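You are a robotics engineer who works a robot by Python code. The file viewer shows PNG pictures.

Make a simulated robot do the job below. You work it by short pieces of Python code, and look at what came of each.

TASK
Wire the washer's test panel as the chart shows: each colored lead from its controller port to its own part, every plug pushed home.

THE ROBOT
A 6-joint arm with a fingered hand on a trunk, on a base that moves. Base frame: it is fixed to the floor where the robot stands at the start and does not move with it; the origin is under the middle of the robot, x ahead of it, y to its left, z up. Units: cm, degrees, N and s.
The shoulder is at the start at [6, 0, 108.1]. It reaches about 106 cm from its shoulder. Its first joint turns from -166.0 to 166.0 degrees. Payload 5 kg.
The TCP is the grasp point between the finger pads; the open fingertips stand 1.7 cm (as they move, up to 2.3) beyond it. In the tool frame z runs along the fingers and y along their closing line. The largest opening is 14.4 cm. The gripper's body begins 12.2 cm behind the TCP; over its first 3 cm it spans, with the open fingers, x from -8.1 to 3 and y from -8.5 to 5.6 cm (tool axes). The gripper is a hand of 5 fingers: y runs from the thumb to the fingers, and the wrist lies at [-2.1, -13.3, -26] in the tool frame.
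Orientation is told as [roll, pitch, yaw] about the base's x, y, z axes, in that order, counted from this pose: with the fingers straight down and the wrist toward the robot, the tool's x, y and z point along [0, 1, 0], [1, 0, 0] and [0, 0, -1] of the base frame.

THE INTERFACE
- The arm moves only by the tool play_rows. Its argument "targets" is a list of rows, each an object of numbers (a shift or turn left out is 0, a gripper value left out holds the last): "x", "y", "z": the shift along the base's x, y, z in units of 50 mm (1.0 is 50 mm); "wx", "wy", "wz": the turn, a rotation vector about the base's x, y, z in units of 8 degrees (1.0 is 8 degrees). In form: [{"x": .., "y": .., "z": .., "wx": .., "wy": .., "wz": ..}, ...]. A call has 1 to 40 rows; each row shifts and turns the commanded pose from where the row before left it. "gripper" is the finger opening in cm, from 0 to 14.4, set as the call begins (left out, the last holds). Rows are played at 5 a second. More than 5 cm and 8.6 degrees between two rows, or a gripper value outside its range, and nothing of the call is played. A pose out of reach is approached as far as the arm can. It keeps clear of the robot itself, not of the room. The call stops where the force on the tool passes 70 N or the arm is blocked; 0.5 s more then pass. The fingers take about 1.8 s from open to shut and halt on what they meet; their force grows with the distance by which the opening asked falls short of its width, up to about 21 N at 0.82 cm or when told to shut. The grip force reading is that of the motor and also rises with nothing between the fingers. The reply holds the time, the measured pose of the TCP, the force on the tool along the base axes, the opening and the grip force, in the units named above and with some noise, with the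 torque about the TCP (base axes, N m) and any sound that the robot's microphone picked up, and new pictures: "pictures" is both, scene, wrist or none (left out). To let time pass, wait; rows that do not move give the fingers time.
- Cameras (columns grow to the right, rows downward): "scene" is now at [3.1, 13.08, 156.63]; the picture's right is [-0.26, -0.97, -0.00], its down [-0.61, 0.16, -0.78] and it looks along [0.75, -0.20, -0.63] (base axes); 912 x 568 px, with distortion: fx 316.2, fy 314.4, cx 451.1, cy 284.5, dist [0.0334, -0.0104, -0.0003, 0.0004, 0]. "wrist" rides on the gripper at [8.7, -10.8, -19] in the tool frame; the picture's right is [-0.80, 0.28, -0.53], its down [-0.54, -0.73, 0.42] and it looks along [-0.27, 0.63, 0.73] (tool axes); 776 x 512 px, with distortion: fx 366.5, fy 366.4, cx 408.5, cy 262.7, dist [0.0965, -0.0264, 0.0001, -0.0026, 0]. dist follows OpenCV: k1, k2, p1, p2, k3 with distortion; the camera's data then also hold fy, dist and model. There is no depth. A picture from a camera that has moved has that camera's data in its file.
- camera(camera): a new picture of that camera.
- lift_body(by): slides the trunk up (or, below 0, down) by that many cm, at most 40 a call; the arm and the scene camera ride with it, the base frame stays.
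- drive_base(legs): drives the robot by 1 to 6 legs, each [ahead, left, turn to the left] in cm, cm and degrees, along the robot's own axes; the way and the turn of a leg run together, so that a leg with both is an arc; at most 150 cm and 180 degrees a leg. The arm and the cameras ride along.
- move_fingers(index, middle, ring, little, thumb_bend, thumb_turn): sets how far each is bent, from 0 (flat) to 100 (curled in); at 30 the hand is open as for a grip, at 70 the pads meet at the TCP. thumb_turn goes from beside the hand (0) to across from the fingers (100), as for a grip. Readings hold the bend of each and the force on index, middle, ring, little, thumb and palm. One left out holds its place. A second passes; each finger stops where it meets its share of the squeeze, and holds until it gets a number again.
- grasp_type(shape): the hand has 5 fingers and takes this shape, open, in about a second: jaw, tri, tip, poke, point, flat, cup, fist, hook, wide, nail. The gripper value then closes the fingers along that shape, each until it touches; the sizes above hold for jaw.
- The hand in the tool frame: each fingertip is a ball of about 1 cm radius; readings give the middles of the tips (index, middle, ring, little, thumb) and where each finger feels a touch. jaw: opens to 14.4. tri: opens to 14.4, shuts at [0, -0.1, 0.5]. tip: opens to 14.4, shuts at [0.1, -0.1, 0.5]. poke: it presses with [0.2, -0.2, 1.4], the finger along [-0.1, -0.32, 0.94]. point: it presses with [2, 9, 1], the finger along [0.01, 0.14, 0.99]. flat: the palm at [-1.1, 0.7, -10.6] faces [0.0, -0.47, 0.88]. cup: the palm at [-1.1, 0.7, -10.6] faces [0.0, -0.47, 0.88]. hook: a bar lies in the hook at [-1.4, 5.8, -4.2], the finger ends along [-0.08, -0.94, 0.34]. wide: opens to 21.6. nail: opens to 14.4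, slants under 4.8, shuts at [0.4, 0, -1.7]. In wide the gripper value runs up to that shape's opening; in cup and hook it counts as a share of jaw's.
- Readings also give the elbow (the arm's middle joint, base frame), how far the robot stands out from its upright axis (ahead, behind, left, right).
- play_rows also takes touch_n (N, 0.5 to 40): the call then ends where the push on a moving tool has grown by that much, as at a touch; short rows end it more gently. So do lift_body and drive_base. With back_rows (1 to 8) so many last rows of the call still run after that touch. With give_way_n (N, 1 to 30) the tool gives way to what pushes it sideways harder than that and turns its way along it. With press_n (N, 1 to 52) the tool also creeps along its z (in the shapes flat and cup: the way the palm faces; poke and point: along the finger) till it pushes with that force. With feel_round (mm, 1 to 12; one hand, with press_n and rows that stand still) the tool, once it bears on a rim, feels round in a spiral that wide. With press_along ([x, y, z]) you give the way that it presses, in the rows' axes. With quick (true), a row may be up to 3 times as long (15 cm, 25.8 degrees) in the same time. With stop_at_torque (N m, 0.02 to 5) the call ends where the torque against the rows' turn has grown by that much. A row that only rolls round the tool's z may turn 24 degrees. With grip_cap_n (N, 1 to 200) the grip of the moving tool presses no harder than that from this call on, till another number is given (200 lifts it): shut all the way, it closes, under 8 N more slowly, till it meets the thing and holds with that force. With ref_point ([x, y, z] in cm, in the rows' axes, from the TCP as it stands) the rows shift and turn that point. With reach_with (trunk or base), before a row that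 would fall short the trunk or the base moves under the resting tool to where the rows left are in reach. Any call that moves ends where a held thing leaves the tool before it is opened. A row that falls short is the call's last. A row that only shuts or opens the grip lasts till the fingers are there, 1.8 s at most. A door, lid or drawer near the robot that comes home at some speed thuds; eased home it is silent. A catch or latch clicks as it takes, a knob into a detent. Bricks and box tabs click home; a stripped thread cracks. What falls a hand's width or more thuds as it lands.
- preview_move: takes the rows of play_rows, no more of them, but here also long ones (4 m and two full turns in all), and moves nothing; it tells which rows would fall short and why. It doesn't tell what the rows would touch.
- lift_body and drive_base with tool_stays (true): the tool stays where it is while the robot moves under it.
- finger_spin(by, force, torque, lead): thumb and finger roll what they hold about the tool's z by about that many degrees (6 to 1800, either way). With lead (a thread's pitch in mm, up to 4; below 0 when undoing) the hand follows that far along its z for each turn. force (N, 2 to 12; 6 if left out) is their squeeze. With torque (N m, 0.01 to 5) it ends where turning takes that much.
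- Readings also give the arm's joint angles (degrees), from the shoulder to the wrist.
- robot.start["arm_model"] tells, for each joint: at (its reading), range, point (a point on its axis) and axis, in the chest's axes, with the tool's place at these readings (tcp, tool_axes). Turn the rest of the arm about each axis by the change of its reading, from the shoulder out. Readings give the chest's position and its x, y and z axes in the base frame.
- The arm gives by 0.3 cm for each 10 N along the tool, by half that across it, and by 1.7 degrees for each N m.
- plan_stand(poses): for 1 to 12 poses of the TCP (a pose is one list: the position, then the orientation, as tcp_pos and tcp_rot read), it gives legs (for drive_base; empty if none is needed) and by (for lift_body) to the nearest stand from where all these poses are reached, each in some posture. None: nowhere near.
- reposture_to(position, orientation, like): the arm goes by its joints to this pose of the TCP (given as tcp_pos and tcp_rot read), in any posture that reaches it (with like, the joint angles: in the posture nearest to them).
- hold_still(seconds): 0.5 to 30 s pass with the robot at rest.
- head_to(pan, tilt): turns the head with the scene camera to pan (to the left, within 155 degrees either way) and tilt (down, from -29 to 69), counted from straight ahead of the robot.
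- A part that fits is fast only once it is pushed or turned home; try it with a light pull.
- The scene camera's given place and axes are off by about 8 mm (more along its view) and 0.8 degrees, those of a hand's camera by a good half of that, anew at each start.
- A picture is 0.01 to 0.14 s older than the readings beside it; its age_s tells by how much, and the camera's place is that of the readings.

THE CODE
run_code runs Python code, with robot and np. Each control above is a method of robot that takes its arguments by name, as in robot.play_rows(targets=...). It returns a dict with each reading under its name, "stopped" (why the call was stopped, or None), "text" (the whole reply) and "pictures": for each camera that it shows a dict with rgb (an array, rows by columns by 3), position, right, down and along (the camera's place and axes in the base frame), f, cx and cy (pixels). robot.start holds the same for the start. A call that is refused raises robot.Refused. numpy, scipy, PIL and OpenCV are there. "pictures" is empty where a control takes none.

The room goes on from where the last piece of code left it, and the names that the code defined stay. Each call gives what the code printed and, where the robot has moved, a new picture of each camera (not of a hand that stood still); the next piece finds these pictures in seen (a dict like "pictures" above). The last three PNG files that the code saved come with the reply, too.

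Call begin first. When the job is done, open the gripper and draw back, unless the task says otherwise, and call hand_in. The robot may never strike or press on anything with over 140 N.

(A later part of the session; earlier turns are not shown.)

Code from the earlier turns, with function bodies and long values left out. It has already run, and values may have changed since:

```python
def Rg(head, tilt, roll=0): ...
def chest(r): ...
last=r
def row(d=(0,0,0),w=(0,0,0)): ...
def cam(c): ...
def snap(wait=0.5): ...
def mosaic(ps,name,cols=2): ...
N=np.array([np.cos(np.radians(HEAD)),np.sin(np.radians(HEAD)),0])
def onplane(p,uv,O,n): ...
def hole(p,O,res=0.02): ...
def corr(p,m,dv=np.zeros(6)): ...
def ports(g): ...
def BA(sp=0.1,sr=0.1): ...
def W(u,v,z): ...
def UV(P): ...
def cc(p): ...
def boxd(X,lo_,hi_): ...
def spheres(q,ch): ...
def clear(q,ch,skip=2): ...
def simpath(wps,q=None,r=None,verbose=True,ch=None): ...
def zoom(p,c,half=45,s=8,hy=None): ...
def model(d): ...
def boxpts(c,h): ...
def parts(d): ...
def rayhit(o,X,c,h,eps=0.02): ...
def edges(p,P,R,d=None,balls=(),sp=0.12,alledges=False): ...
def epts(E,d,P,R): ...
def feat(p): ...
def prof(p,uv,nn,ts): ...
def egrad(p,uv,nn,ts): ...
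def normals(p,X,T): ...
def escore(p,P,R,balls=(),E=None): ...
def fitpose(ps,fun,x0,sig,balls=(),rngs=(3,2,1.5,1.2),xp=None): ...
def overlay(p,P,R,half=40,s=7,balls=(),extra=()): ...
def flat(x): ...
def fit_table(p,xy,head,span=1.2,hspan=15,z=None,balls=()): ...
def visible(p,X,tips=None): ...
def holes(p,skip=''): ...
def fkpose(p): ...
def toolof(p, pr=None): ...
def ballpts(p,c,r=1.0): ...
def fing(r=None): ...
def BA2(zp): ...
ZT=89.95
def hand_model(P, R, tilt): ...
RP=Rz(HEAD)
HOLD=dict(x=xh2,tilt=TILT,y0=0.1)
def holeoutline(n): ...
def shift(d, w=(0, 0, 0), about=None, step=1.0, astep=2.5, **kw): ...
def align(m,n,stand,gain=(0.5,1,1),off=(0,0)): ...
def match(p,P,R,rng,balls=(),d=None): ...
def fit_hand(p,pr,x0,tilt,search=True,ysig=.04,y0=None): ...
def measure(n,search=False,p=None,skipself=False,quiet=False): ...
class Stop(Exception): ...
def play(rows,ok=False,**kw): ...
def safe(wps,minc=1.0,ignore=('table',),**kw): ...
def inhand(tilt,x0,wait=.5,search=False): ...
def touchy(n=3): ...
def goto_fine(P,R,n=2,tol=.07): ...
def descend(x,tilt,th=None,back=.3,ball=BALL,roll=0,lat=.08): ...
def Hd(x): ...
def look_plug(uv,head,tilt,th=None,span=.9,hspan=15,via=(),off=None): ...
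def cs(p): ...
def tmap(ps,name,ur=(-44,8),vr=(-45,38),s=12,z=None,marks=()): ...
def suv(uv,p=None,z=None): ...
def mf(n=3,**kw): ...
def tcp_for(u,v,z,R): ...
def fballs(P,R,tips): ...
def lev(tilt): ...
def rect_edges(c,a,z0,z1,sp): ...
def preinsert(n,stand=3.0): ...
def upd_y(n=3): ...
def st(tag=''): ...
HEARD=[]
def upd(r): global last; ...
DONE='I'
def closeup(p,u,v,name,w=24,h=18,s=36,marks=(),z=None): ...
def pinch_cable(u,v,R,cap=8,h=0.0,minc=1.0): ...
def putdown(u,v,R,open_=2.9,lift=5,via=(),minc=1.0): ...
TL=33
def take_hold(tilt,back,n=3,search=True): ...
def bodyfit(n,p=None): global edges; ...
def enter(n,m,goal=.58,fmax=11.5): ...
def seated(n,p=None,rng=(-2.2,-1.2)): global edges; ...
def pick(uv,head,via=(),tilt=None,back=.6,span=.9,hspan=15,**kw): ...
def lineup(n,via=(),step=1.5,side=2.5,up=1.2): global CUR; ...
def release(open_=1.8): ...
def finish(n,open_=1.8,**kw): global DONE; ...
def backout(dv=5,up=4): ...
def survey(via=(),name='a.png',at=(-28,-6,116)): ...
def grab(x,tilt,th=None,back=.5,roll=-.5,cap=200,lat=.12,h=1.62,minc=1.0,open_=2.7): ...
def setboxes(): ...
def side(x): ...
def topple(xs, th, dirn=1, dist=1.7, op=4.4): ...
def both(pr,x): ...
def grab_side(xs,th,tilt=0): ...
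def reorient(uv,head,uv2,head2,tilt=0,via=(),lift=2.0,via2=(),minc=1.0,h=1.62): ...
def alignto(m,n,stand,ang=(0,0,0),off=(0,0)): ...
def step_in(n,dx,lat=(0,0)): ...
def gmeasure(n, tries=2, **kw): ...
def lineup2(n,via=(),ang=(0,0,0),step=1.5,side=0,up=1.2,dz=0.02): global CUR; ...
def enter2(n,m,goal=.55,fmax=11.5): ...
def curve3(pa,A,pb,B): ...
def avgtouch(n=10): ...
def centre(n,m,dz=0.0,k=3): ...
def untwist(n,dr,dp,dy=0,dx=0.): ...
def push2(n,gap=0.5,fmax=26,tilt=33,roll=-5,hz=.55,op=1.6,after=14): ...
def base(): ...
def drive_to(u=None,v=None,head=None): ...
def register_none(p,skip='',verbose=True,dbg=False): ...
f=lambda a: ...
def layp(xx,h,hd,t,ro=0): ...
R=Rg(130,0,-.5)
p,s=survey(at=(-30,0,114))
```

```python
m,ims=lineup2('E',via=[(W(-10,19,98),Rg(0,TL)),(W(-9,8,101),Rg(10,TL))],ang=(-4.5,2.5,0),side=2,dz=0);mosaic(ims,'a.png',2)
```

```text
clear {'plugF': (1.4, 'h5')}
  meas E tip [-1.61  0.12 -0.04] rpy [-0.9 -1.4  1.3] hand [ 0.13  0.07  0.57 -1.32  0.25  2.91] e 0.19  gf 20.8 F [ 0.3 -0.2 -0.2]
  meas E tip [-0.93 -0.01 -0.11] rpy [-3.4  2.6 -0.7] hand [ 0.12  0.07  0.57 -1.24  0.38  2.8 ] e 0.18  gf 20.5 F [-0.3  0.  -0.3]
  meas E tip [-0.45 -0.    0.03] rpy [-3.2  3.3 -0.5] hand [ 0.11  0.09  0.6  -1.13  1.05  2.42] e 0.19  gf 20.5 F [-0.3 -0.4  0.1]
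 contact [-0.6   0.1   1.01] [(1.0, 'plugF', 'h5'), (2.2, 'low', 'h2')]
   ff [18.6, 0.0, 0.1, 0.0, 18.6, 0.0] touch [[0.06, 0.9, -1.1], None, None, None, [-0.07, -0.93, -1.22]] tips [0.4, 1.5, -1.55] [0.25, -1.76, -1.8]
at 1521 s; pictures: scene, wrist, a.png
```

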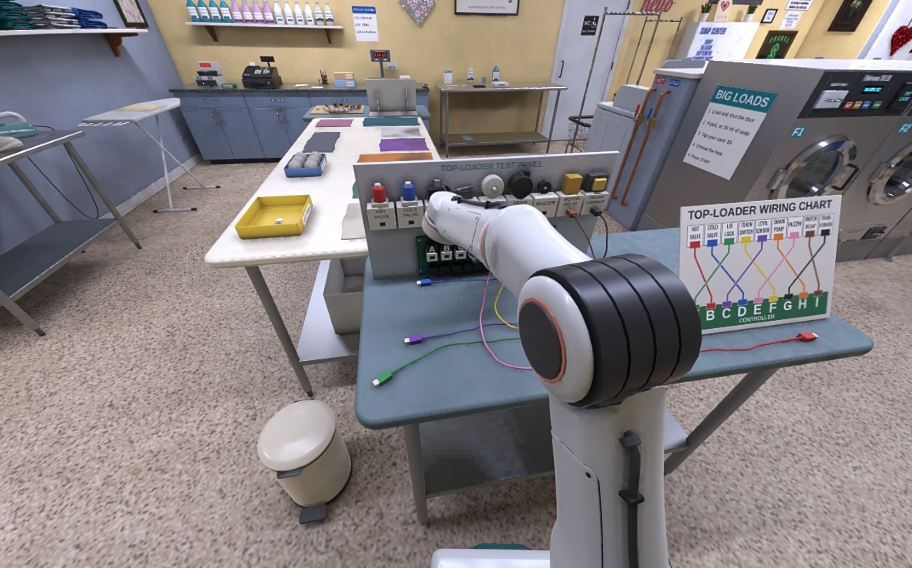

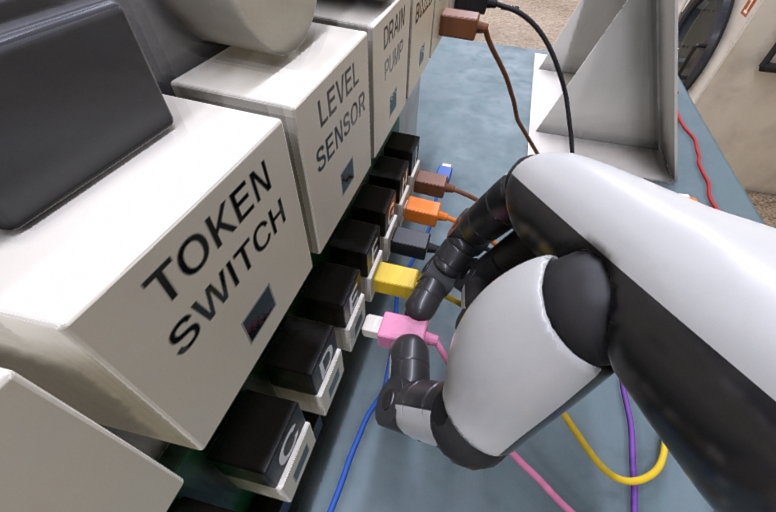

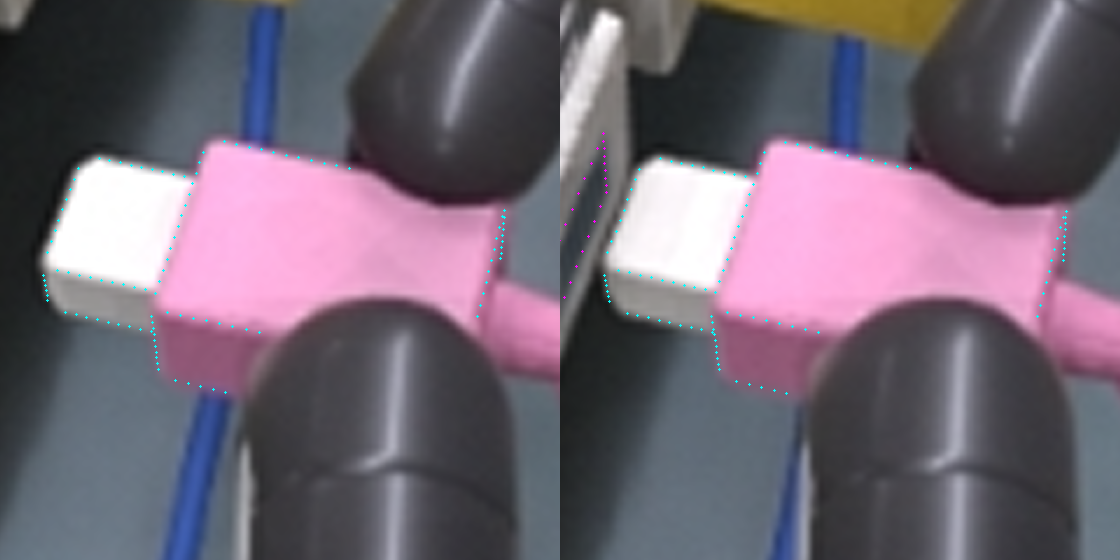

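```python
def step_in(n,dx,lat=(0,0)):
    global ANG
    play([row(RP@np.array([dx,lat[0],lat[1]])/2)]*2+[row()]*3);d,a,im=bodyfit(n);ANG=a;F=RP.T@np.array(last['mean force']);print('  in',d,a.round(0),'F',F.round(1),'hand',HOLD['x'][:3],last['finger forces'][0],last['finger forces'][4]);return d,F,im
def enter3(n,m,goal=.55,fmax=11.5):
    d=m['err'];F=np.zeros(3);tw=0
    play([row(N*(-d[0]-.15)/3)]*3)
    for i in range(20):
        if F[0]<-8.5 and d[0]>.16 and tw<3 and (abs(ANG[0])>1.5 or ANG[1]>4.5):
            tw+=1;d,F,im=untwist(n,float(np.clip(-ANG[0],-1.3,1.3)),float(np.clip(3-ANG[1],-1,0)))
        elif F[0]<-fmax or (F[0]<-8.5 and d[0]<.1): return d[0]>.44,d,im
        else: d,F,im=step_in(n,.15,(np.clip(F[1]*.012,-.03,.03),np.clip(F[2]*.008,-.03,.03)))
        if d[0]>=goal: return True,d,im
    return d[0]>.44,d,im
def plug_in(n,m,**kw):
    ok,d,im=enter3(n,m);print(ok,d)
    if ok:
        ims=finish(n,**kw);mosaic(ims,'a.png',3);print(DONE,HEARD[-1:]);setboxes()
    else: fing();mosaic([im],'a.png',1)
    return ok
plug_in('E',m)
```

```text
in [ 0.03 -0.03  0.07] [-3.  3. -0.] F [ 0.4  0.2 -0. ] hand [0.12 0.09 0.6 ] 18.5 18.5
  in [ 0.12 -0.01 -0.01] [-3.  4.  0.] F [-1.2 -1.  -0.2] hand [0.11 0.09 0.56] 18.4 17.6
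  in [ 0.16 -0.01 -0.02] [-3.  4.  0.] F [-2.1 -0.7 -0.2] hand [0.1  0.09 0.55] 18.4 17.6
  in [0.19 0.02 0.03] [-3.  4. -0.] F [-5.4 -0.7  0.7] hand [0.06 0.09 0.57] 18.8 17.6
  in [0.23 0.04 0.05] [-3.  4.  0.] F [-5.7 -0.8  0.2] hand [0.05 0.09 0.57] 18.8 17.6
  in [0.28 0.01 0.02] [-3.  5.  0.] F [-7.5 -0.5 -0.1] hand [0.02 0.09 0.56] 19.0 17.9
  in [0.34 0.07 0.07] [-3.  6.  0.] F [-9.5 -0.2  1.3] hand [-0.06  0.09  0.56] 18.0 18.3
  in [0.43 0.03 0.07] [-2.  4.  0.] F [-9.7  1.   2. ] hand [-0.04  0.09  0.54] 21.0 19.4
  in [0.44 0.04 0.1 ] [-1.  3.  0.] F [-9.9  1.1  2.8] hand [-0.04  0.09  0.51] 22.1 19.2
  in [0.46 0.01 0.05] [-1.  5. -0.] F [-12.4  -0.    3.1] hand [-0.05  0.09  0.52] 21.8 19.0
  in [0.46 0.02 0.06] [-2.  5. -1.] F [-9.7 -0.2  1.4] hand [-0.05  0.09  0.5 ] 22.4 18.2
  in [ 0.47 -0.03  0.01] [-2.  6. -1.] F [-12.4   0.4   2.9] hand [-0.09  0.09  0.49] 21.9 18.7
True [ 0.47 -0.03  0.01]
 released F [0.2 1.5 2.6] [3.0, 0.1, 0.0, 0.0, 0.1, 0.1] 1.72
 port E gap 0.63 [ 0.02  0.06 -0.41  2.89 -0.77] e 0.26
  >> 1573.7 ['heard: snap']
  start F [-0.  -0.1 -0.2] touch 0.21; 0.20:-3 0.30:-6 0.36:-8 0.30:-9 0.40:-12 0.56:-12 0.81:-10 0.80:-10 0.90:-12 0.91:-15 end F [-15.3  -0.4   0.2] [11.6, 0.1, 0.1, 0.0, 3.7, 0.0] [[1.0, 0.57, -0.65], None, None, None, [0.99, -0.59, -0.77]]
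 port E gap 0.08 [-0.09  0.06 -0.65  0.32  3.63] e 0.17
I8HG9FE [(1573.7, ['heard: snap'])]
at 1582 s; pictures: scene, wrist, a.png
```

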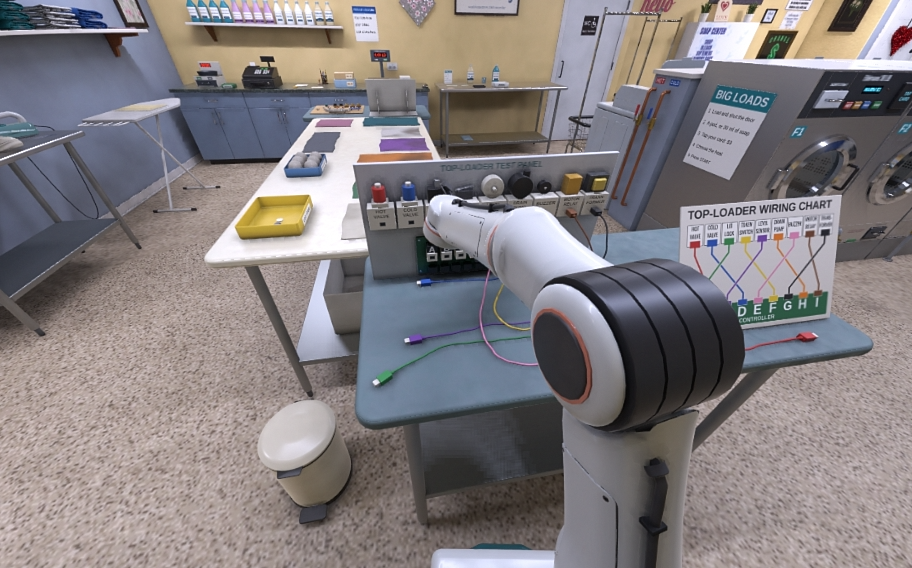

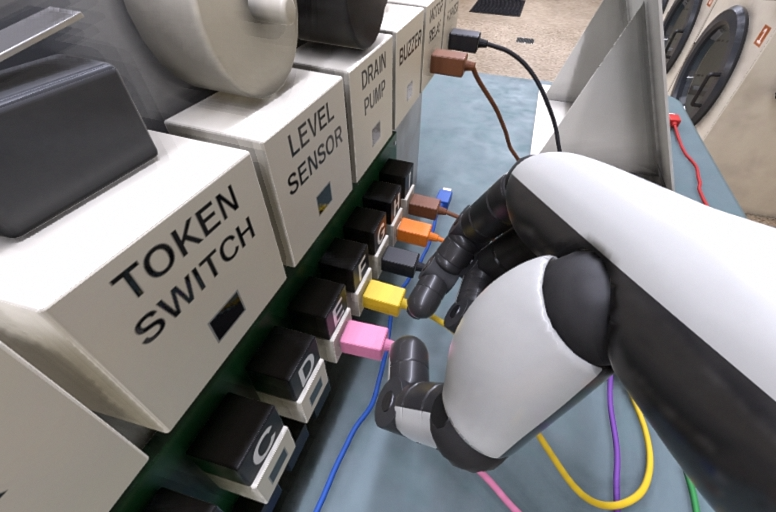

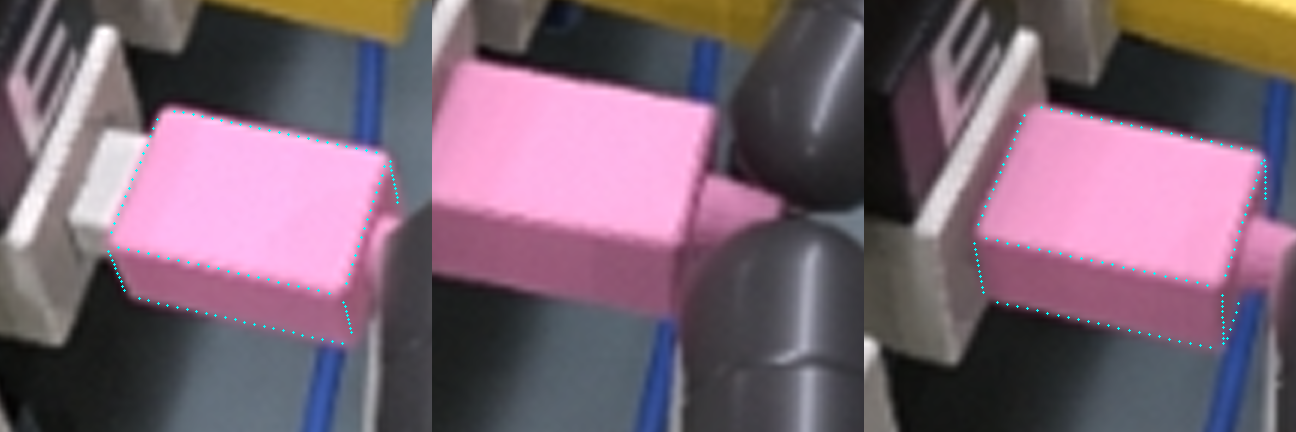

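```python
backout();p,s=survey()
```

```text
at 1590 s; pictures: scene, wrist, a.png
```

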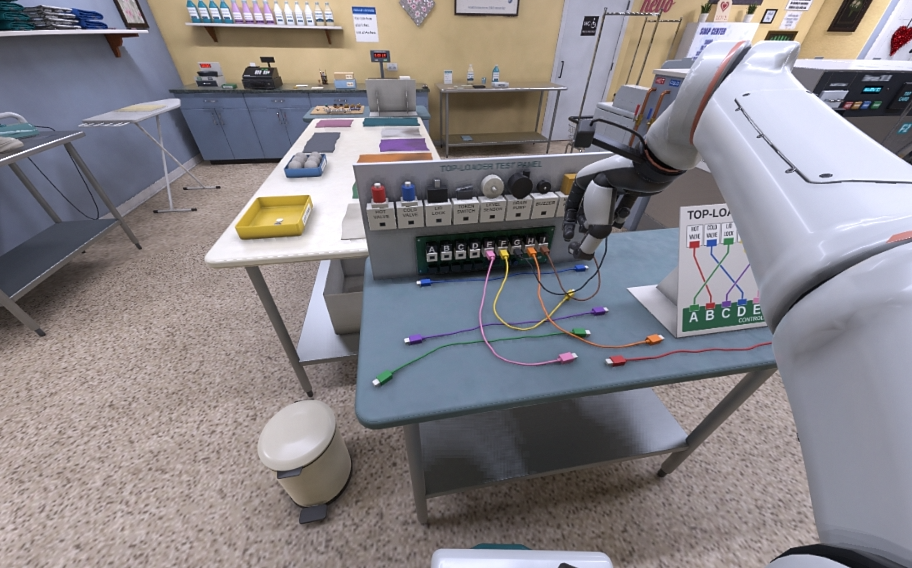

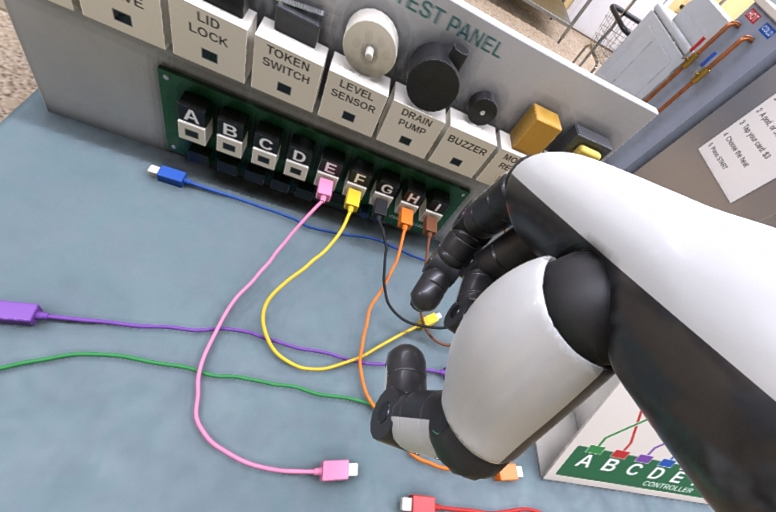

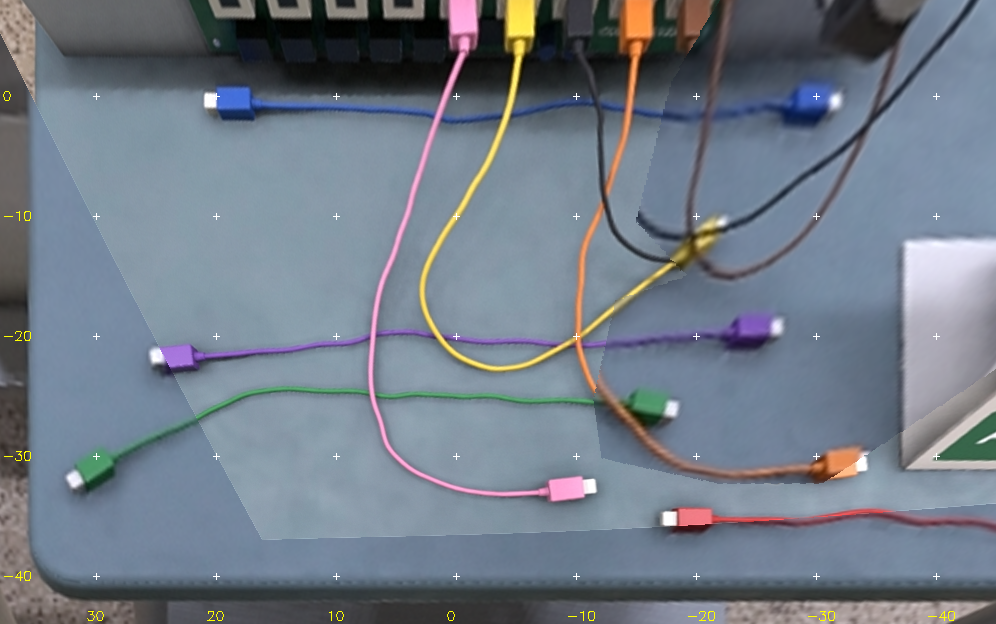

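```python
x=pick((-32.7,-9.2),-76,via=[(W(-30,-4,110),Rg(10,25)),(W(-32,-4,104),Rg(-50,TL))],back=.6,h=1.6)
```

```text
plug [-32.73  -8.98  90.65] head -73.0 e 0.14
 down err [0.09 0.   0.04] F [-0.2  0.2 -0.2] None
 grip 21.0 1.45 [[0.18, 0.93, -1.27], [0.18, -1.0, -1.39]] F [0.18, 0.21, 0.48]
 hold: contact [-0.58  0.01  1.14] plug [-0.09  0.01  0.86  0.22 -0.16 -2.17] e 0.12 gf 20.9
at 1611 s; pictures: scene, wrist, a.png
```

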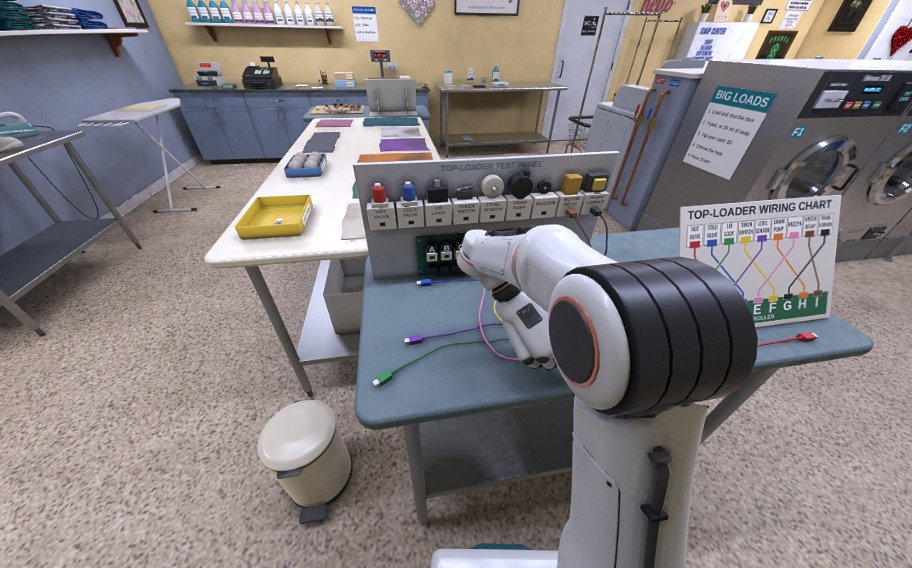

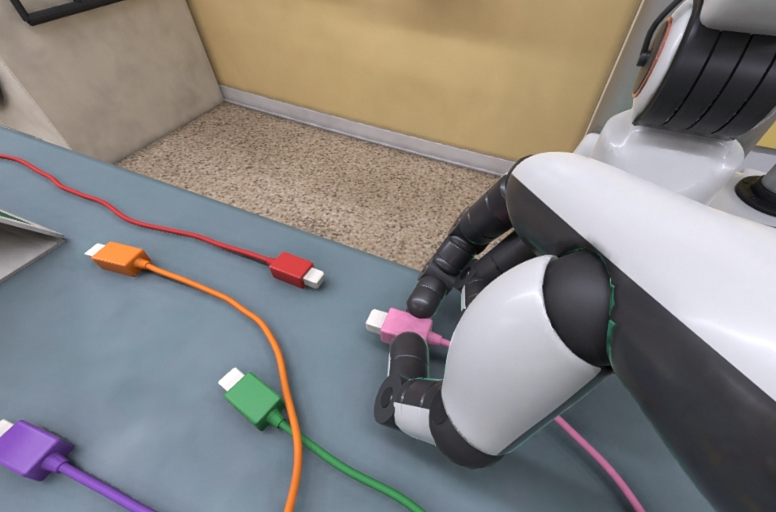

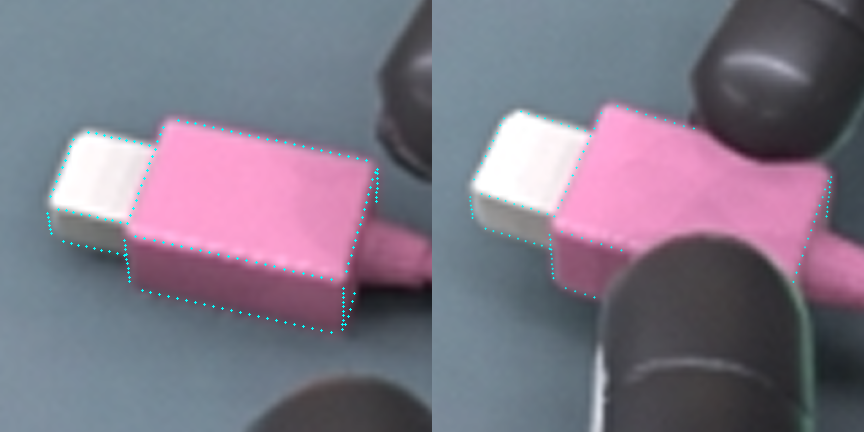

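```python
m,ims=lineup2('7',via=[(W(-32,-11,103),Rg(-55,TL)),(W(-26,-15,110),Rg(-10,TL)),(W(-16,-15,111),Rg(10,TL))],ang=(0,-1,0),side=0);mosaic(ims,'a.png',2)
```

```text
clear {}
  meas 7 tip [-1.68 -0.04 -0.31] rpy [-12.8  -2.9  -1.8] hand [ -0.01   0.11   0.55 -13.07  -3.05  -3.34] e 0.21  gf 12.7 F [ 0.  -0.7 -0. ]
  meas 7 tip [-0.94  0.11  0.22] rpy [-2.1 -3.4  2.5] hand [  0.06   0.11   0.63 -11.64  -5.46  -0.17] e 0.16  gf 21.3 F [ 0.  -0.1  0. ]
  meas 7 tip [-0.41 -0.12 -0.08] rpy [-1.9  0.8  0.5] hand [  0.05   0.06   0.57 -12.16  -2.71  -1.  ] e 0.20  gf 20.9 F [-0.   0.3 -0. ]
  meas 7 tip [-0.37  0.02 -0.09] rpy [-2.   1.1  0.4] hand [  0.06   0.06   0.57 -12.21  -2.4   -1.19] e 0.16  gf 20.7 F [ 0.1 -0.2 -0.1]
  meas 7 tip [-0.45  0.07  0.03] rpy [-2.   0.4  0.5] hand [  0.06   0.06   0.56 -12.25  -3.08  -0.95] e 0.18  gf 21.1 F [-0.3 -0.2 -0.2]
  meas 7 tip [-0.45 -0.03 -0.04] rpy [-1.5  1.2  0.1] hand [  0.06   0.06   0.55 -11.74  -2.35  -1.52] e 0.15  gf 21.1 F [-0.5 -0.1 -0. ]
 contact [-0.4   0.04  0.71] [(1.1, 'plug8', 'h6'), (2.3, 'parts', 'h2')]
   ff [16.0, 0.0, 0.0, 0.0, 17.7, 0.0] touch [[0.01, 0.87, -0.88], None, None, None, [0.14, -0.97, -0.65]] tips [0.62, 1.44, -1.55] [0.38, -1.73, -1.75]
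at 1628 s; pictures: scene, wrist, a.png
```

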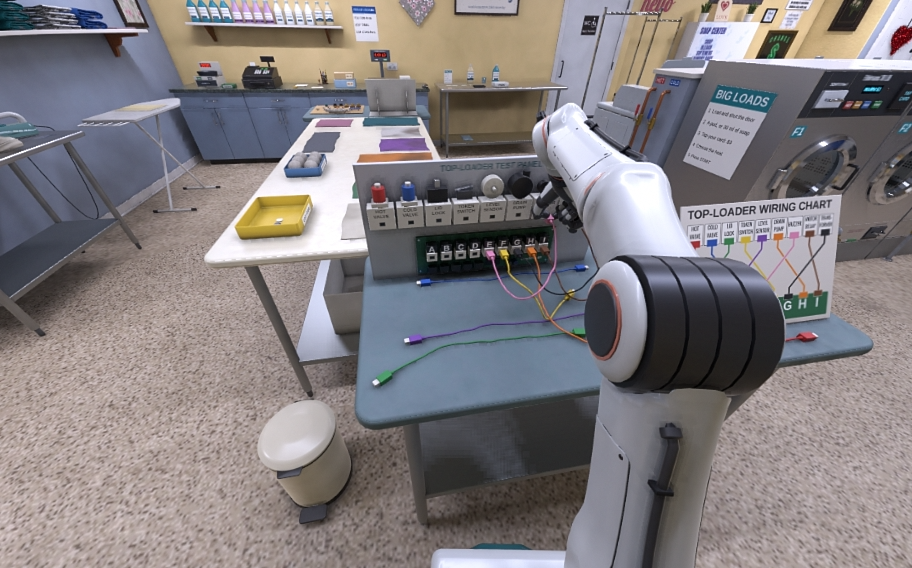

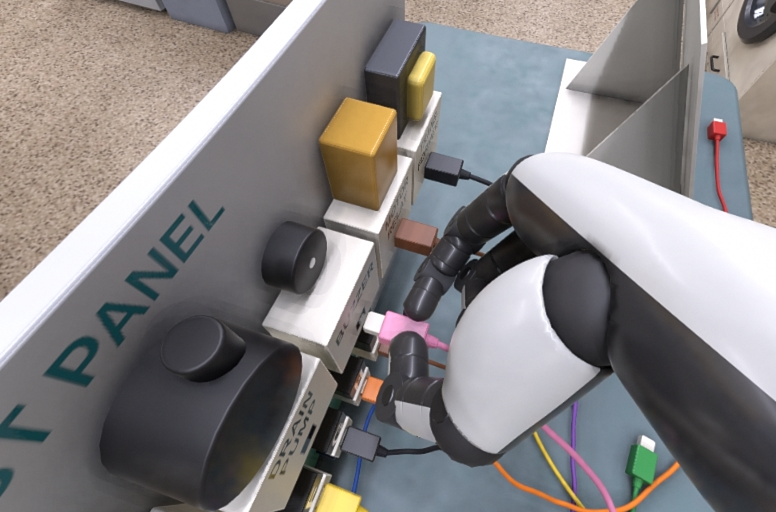

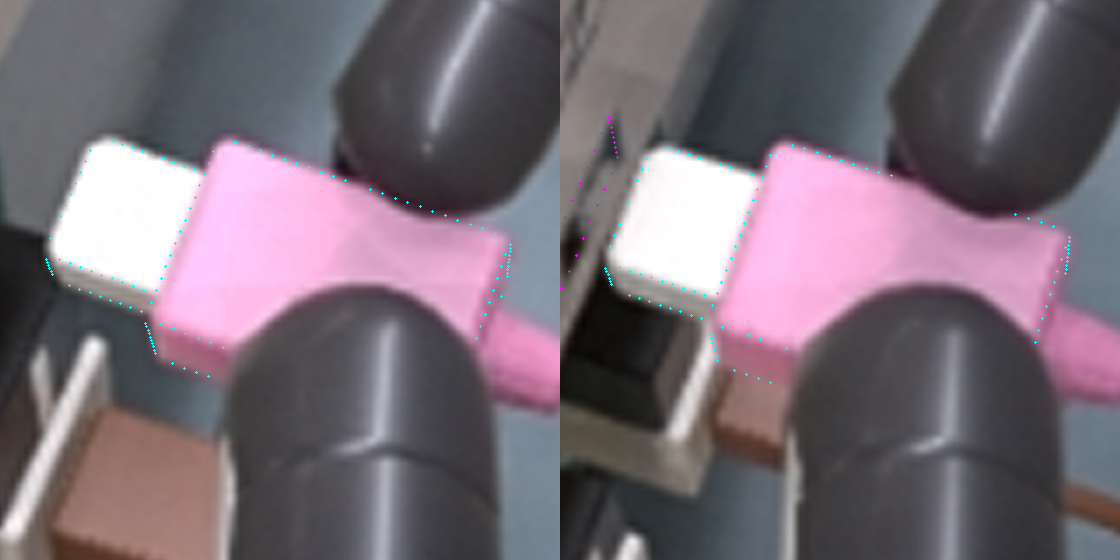

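```python
m=centre('7',m,.02,2);plug_in('7',m)
```

```text
meas 7 tip [-0.39 -0.07  0.14] rpy [-0.8  0.2 -1.3] hand [  0.09   0.06   0.59 -11.    -3.61  -2.71] e 0.15  gf 21.3 F [-0.3 -0.1  0.3]
  meas 7 tip [-0.37 -0.03  0.  ] rpy [-0.9 -0.3 -1.1] hand [  0.09   0.06   0.59 -11.12  -4.05  -2.39] e 0.17  gf 21.2 F [ 0.   0.1 -0.2]
  in [-0.09  0.    0.1 ] [-1. -1. -1.] F [ 0.2  0.4 -0.1] hand [0.09 0.06 0.61] 16.4 17.8
  in [ 0.09 -0.04  0.1 ] [-1. -1. -1.] F [-1.6  0.2  0.4] hand [0.09 0.07 0.62] 16.9 18.2
  in [ 0.14 -0.01  0.17] [-1. -1. -1.] F [-3.3  0.3  0.1] hand [0.08 0.07 0.62] 17.1 18.8
  in [ 0.21 -0.01  0.2 ] [-0. -1. -0.] F [-4.5  0.3  0.1] hand [0.07 0.07 0.6 ] 17.5 19.5
  in [ 0.25 -0.02  0.18] [-0. -1.  0.] F [-5.6  0.4  0.3] hand [0.06 0.07 0.6 ] 17.5 19.7
  in [ 0.38 -0.01  0.14] [ 0. -1.  0.] F [-6.8 -0.1  0.3] hand [0.04 0.07 0.6 ] 18.0 19.8
  in [ 0.42 -0.02  0.16] [ 0. -1.  0.] F [-8.3 -0.2  0.7] hand [0.04 0.07 0.6 ] 18.0 19.9
  in [0.49 0.01 0.25] [ 0. -1.  1.] F [-9.2  0.1  1.2] hand [-0.02  0.07  0.58] 17.8 20.6
  in [0.52 0.02 0.27] [ 0. -1.  1.] F [-11.7   0.3   1.6] hand [-0.03  0.07  0.57] 18.0 21.0
True [0.52 0.02 0.27]
 released F [0.  0.  0.3] [0.0, 0.1, 0.0, 0.1, 0.0, 0.0] 1.85
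 port 7 gap 0.54 [-0.02  0.01  0.73 -4.51  1.19] e 0.20
  >> 1670.0 ['heard: snap']
  start F [-0.1  0.2  0.1] touch 0.43; 0.35:-4 0.31:-7 0.33:-9 0.35:-11 0.62:-10 0.77:-9 0.79:-12 0.69:-15 end F [-14.9   1.4   0.6] [7.2, 0.0, 0.0, 0.0, 7.8, 0.1] [[1.04, 0.71, -0.66], None, None, None, [1.08, -0.56, -0.71]]
 port 7 gap 0.05 [-0.02  0.07  0.84 -0.8   1.07] e 0.19
I8HG9FE7 [(1670.0, ['heard: snap'])]
at 1681 s; pictures: scene, wrist, a.png
```

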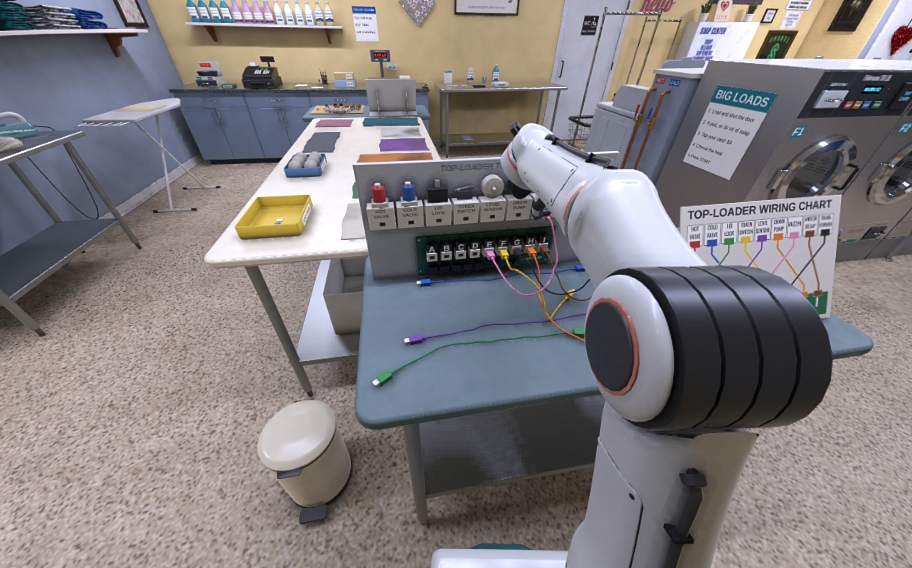

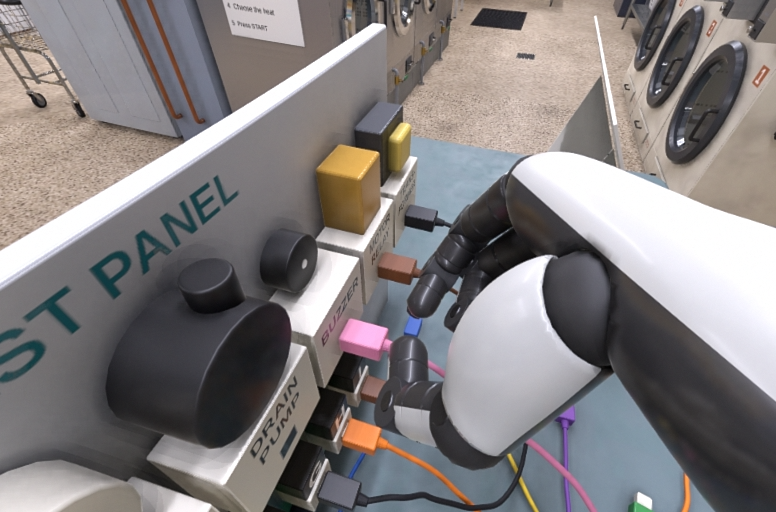

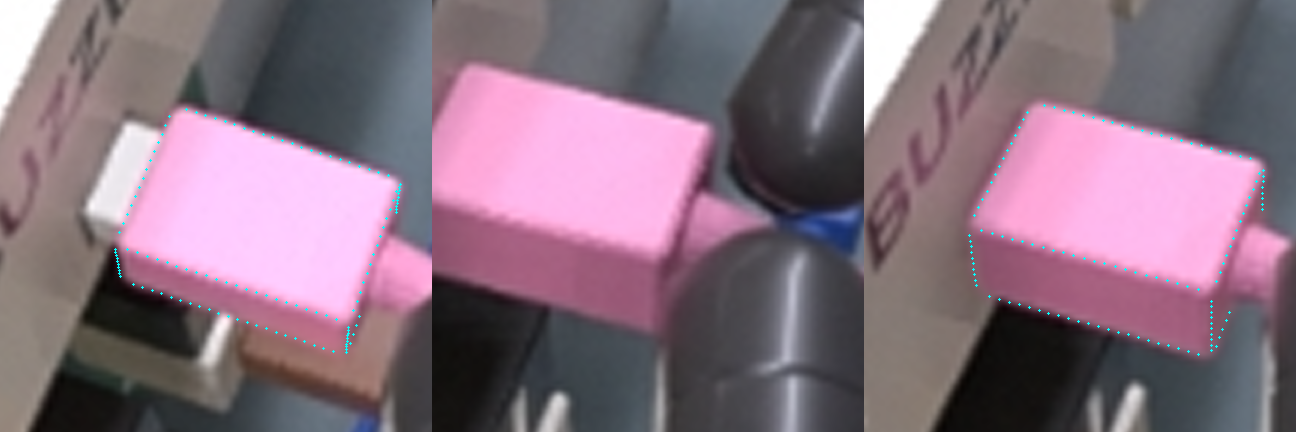

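```python
backout(dv=4,up=5);p,s=survey()
```

```text
at 1688 s; pictures: scene, wrist, a.png
```

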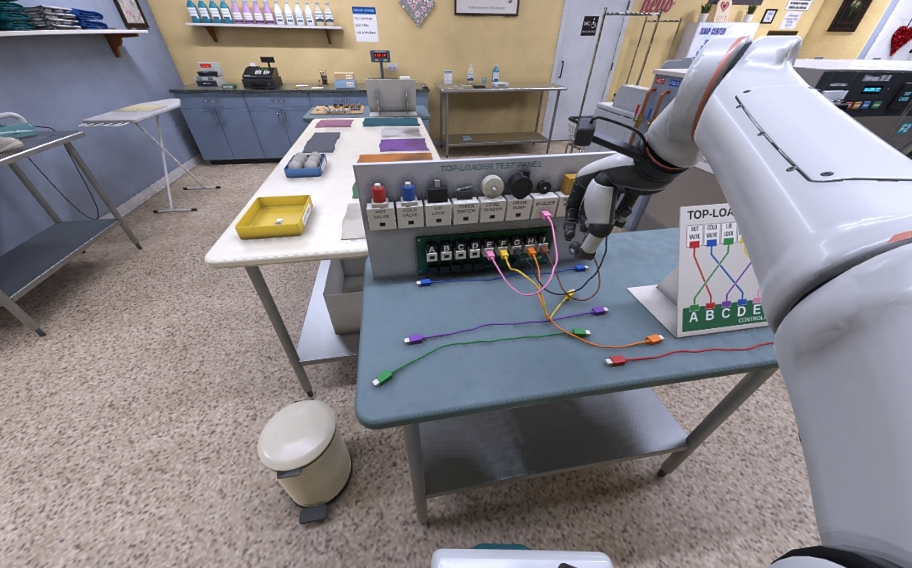

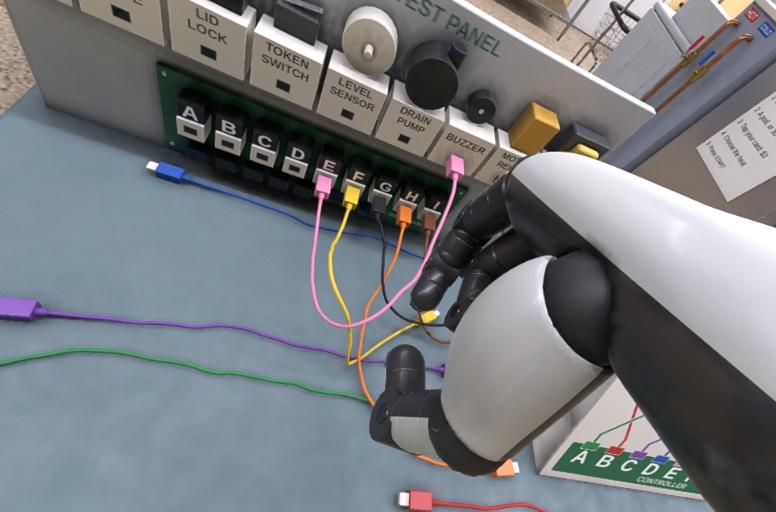

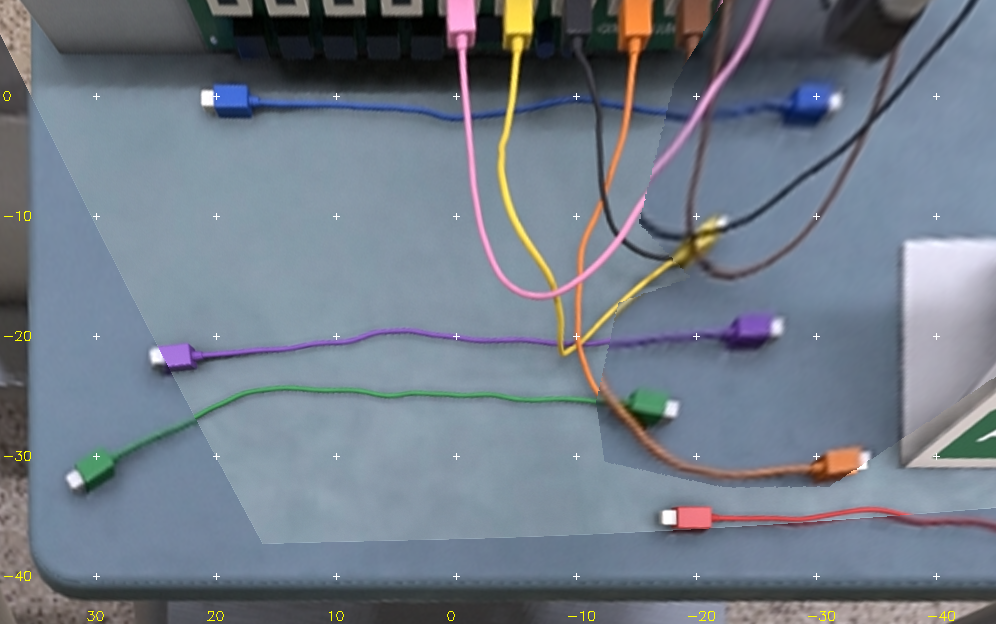

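```python
R=Rg(-76,TL);via=[(W(-33,-12,114),Rg(10,25)),(W(-34,-22,106),Rg(-50,TL))]
simpath(via+[(tcp_for(-30.7,-31.4,ZT+1.6,R),R)])
x=pick((-30.7,-32),-76,via=via,back=.6,h=1.6)
```

```text
sim [-33. -12. 114.] [  4. -28. 113. -55.  77.  69.] err 0.00 jump 8 {}
  sim [-34. -22. 106.] [  2.  -2. 105. -82. 109. 119.] err 0.00 jump 8 {}
  sim [-30.65 -32.06  89.89] [ 13.  29.  88. -77. 110. 139.] err 0.00 jump 8 {'chart': (4.8, 'h2'), 'table': (0.7, 'h2')}
plug [-31.11 -31.36  90.65] head -72.2 e 0.18
 down err [-0.17 -0.05  0.03] F [-0.2 -0.1  0.1] None
 grip 21.2 1.22 [[0.05, 0.9, -1.24], [0.04, -1.02, -1.39]] F [-0.35, 0.2, -0.16]
 hold: contact [-0.62  0.09  1.14] plug [ 0.01  0.09  0.77 -0.98 -0.6   1.37] e 0.12 gf 20.9
at 1709 s; pictures: scene, wrist, a.png
```

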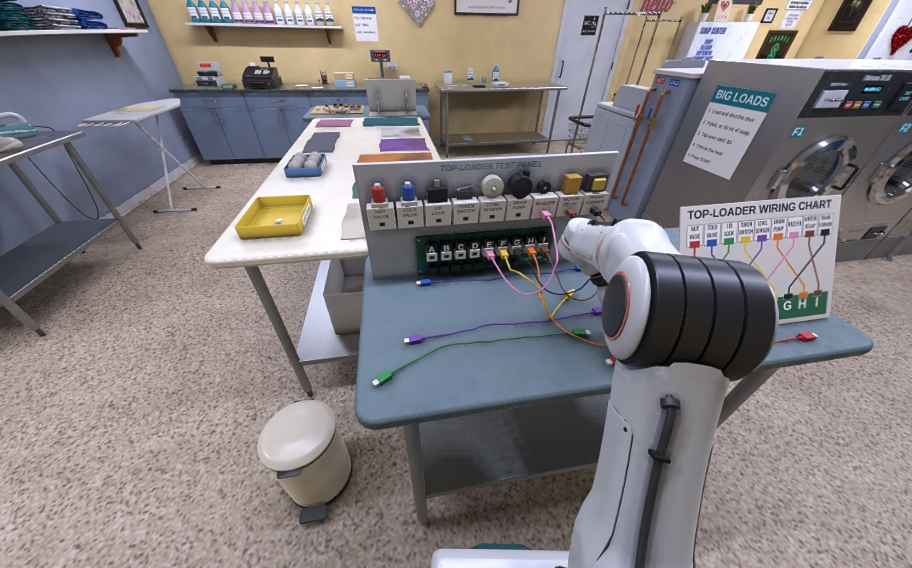

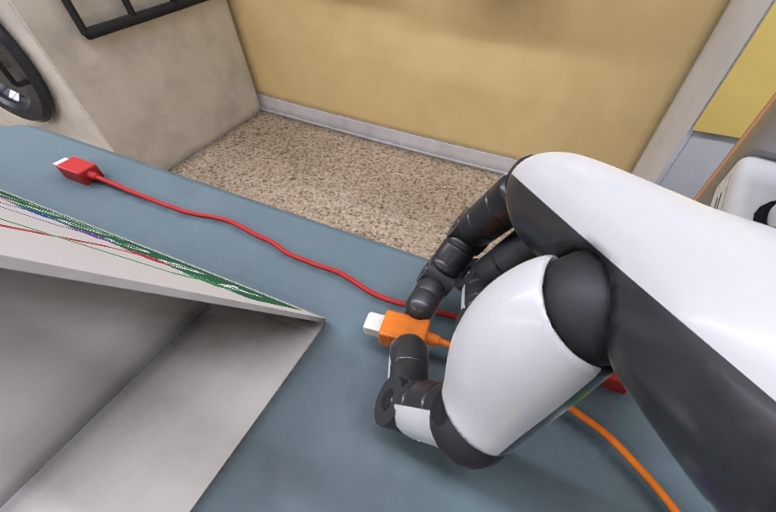

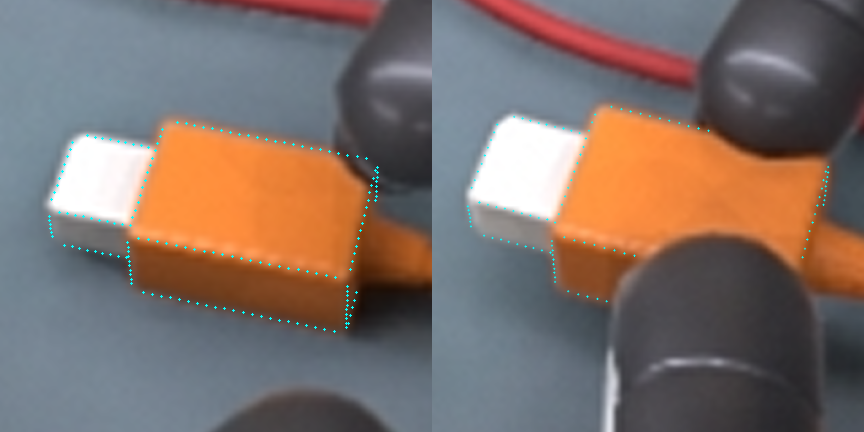

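```python
m,ims=lineup2('6',via=[(W(-34,-27,99),Rg(-60,TL)),(W(-34,-18,106),Rg(-15,TL)),(W(-27,-9,110),Rg(10,TL)),(W(-16,-7,111),Rg(10,TL))],ang=(0,-1,0),side=0,step=1.2);mosaic(ims,'a.png',2)
```

```text
clear {}
  meas 6 tip [-1.82  0.16  0.02] rpy [ 0.8  0.4 -0.3] hand [ 0.01  0.11  0.81  0.1  -0.33  1.4 ] e 0.19  gf 21.0 F [-0.3 -0.2 -0.6]
  meas 6 tip [-1.02  0.04  0.05] rpy [-0.7 -0.7  0.3] hand [ 0.01  0.11  0.84 -1.14  0.03  1.51] e 0.24  gf 21.1 F [-0.1 -0.3 -0.1]
  meas 6 tip [-0.38 -0.05 -0.09] rpy [-0.3 -0.2 -0.7] hand [ 0.01  0.11  0.81 -0.69  0.47  0.94] e 0.21  gf 21.2 F [-0.2 -0.4 -0. ]
  meas 6 tip [-0.43  0.06  0.09] rpy [-0.2 -0.3 -0.6] hand [ 0.01  0.11  0.82 -0.63  0.37  1.05] e 0.22  gf 21.3 F [ 0.3  0.  -0. ]
  meas 6 tip [-0.4   0.    0.09] rpy [-0.2 -0.6 -0.5] hand [ 0.01  0.11  0.81 -0.56  0.16  1.15] e 0.23  gf 20.8 F [-0.2  0.1  0. ]
  meas 6 tip [-0.38 -0.06 -0.08] rpy [-0.1 -0.2 -0.7] hand [ 0.01  0.11  0.81 -0.53  0.46  0.97] e 0.19  gf 20.7 F [ 0.1 -0.2 -0.5]
 contact [-0.66  0.11  1.14] [(1.7, 'plug7', 'h5'), (2.2, 'parts', 'h2')]
   ff [18.4, 0.0, 0.0, 0.1, 18.4, 0.0] touch [[0.09, 0.8, -1.23], None, None, None, [0.11, -1.0, -1.37]] tips [0.35, 1.46, -1.71] [0.23, -1.75, -1.78]
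at 1729 s; pictures: scene, wrist, a.png
```

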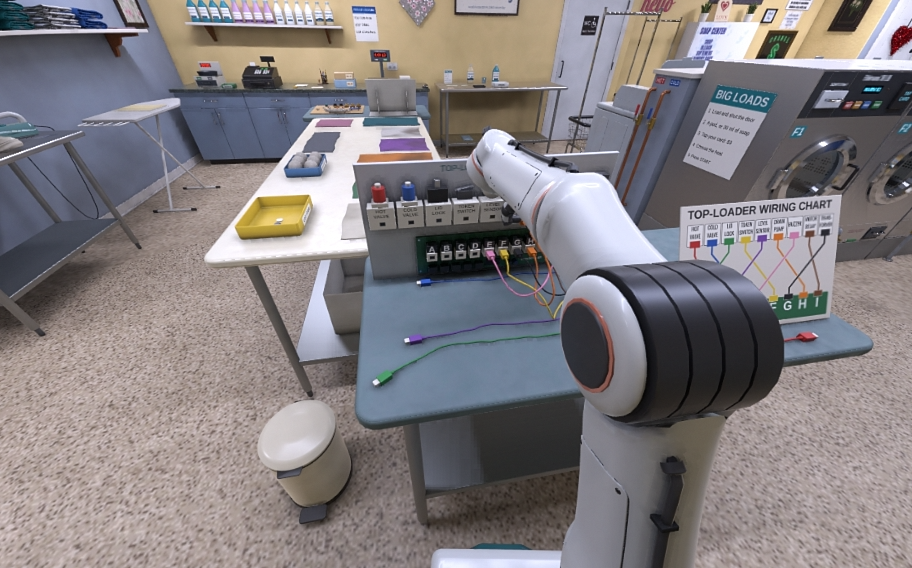

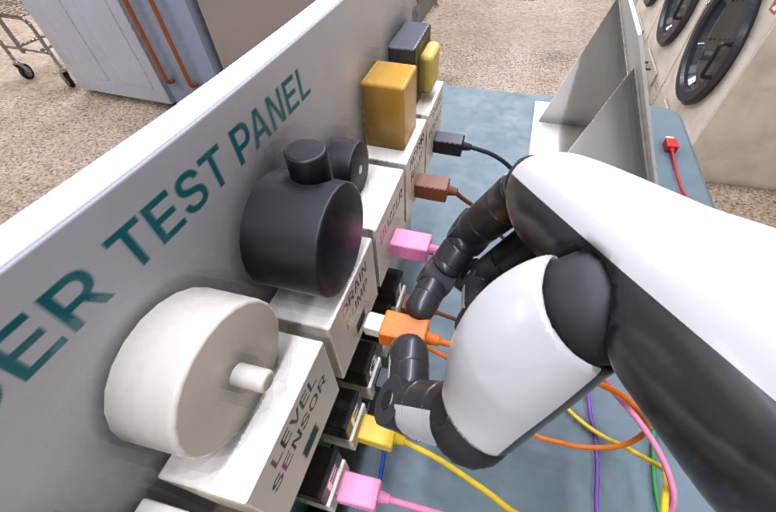

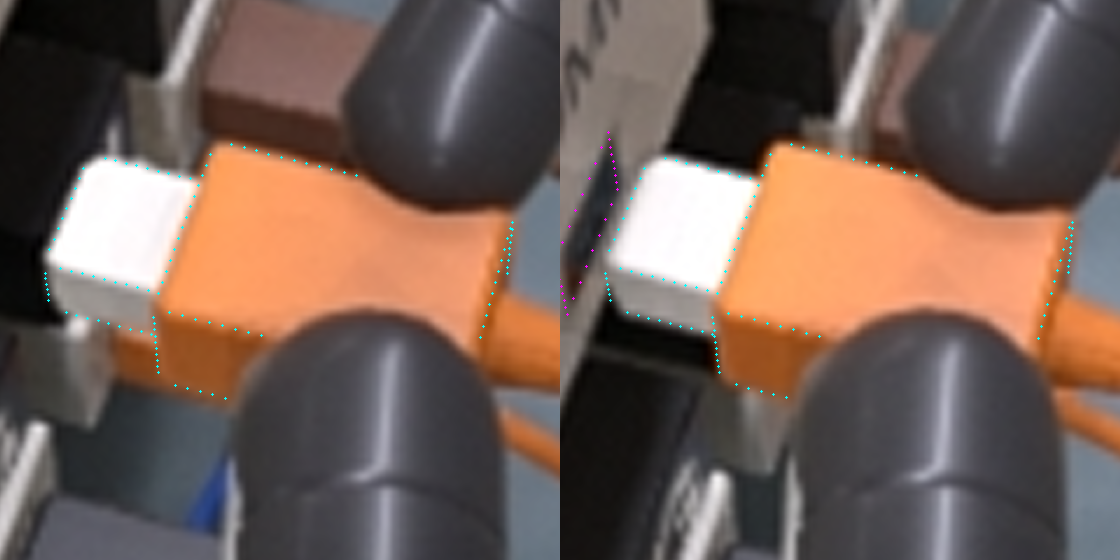

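```python
shift(RP@np.array([0,.025,.04]));m=gmeasure('6');plug_in('6',m)
```

```text
meas 6 tip [-0.42 -0.03 -0.  ] rpy [-0.1 -0.  -0.9] hand [ 0.01  0.11  0.81 -0.44  0.69  0.82] e 0.19  gf 20.4 F [-0.4 -0.2 -0.4]
  in [-0.12 -0.01  0.04] [ 0. -1. -0.] F [-0.1 -0.5 -0.4] hand [0.01 0.11 0.81] 18.4 18.3
  in [ 0.07 -0.06  0.1 ] [-0. -2. -1.] F [-0.7  0.7  0.4] hand [0.03 0.11 0.82] 18.5 19.1
  in [ 0.16 -0.02  0.09] [ 0. -2. -0.] F [-3.3  0.3  0. ] hand [0.02 0.11 0.82] 19.0 18.9
  in [0.26 0.01 0.12] [ 0. -1.  0.] F [-4.1 -0.2 -0.2] hand [0.01 0.11 0.83] 19.2 18.9
  in [ 0.4  -0.02  0.07] [ 0. -1.  0.] F [-3.9 -0.   0. ] hand [0.01 0.11 0.82] 19.2 19.2
  in [ 0.49 -0.07 -0.01] [ 0. -1.  1.] F [-6.2 -0.3  0. ] hand [-0.01  0.11  0.8 ] 19.8 19.4
  in [ 0.51 -0.02  0.09] [-0. -1.  2.] F [-7.7 -0.   0.3] hand [-0.05  0.12  0.79] 20.0 20.1
  in [0.56 0.01 0.12] [-0. -1.  2.] F [-8.3 -1.   0.8] hand [-0.09  0.12  0.82] 19.7 19.4
True [0.56 0.01 0.12]
 released F [ 0. -0. -0.] [0.0, 0.0, 0.1, 0.0, 0.2, 0.0] 1.82
 port 6 gap 0.53 [-0.    0.01  1.2  -1.66  0.41] e 0.25
  >> 1771.8 ['heard: snap']
  start F [-0.3  0.1  0. ] touch 0.34; 0.37:-3 0.44:-9 0.43:-11 0.69:-10 0.71:-10 0.79:-9 0.94:-10 1.13:-11 1.16:-11 1.32:-13 1.23:-15 end F [-14.5   1.   -0.2] [5.2, 0.0, 0.0, 0.1, 12.7, 0.0] [[0.78, 0.62, -1.03], None, None, None, [0.54, -0.66, -0.86]]
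 port 6 gap 0.05 [-0.02  0.09 -0.37 -0.52  1.24] e 0.26
I8HG9FE76 [(1771.8, ['heard: snap'])]
at 1786 s; pictures: scene, wrist, a.png
```

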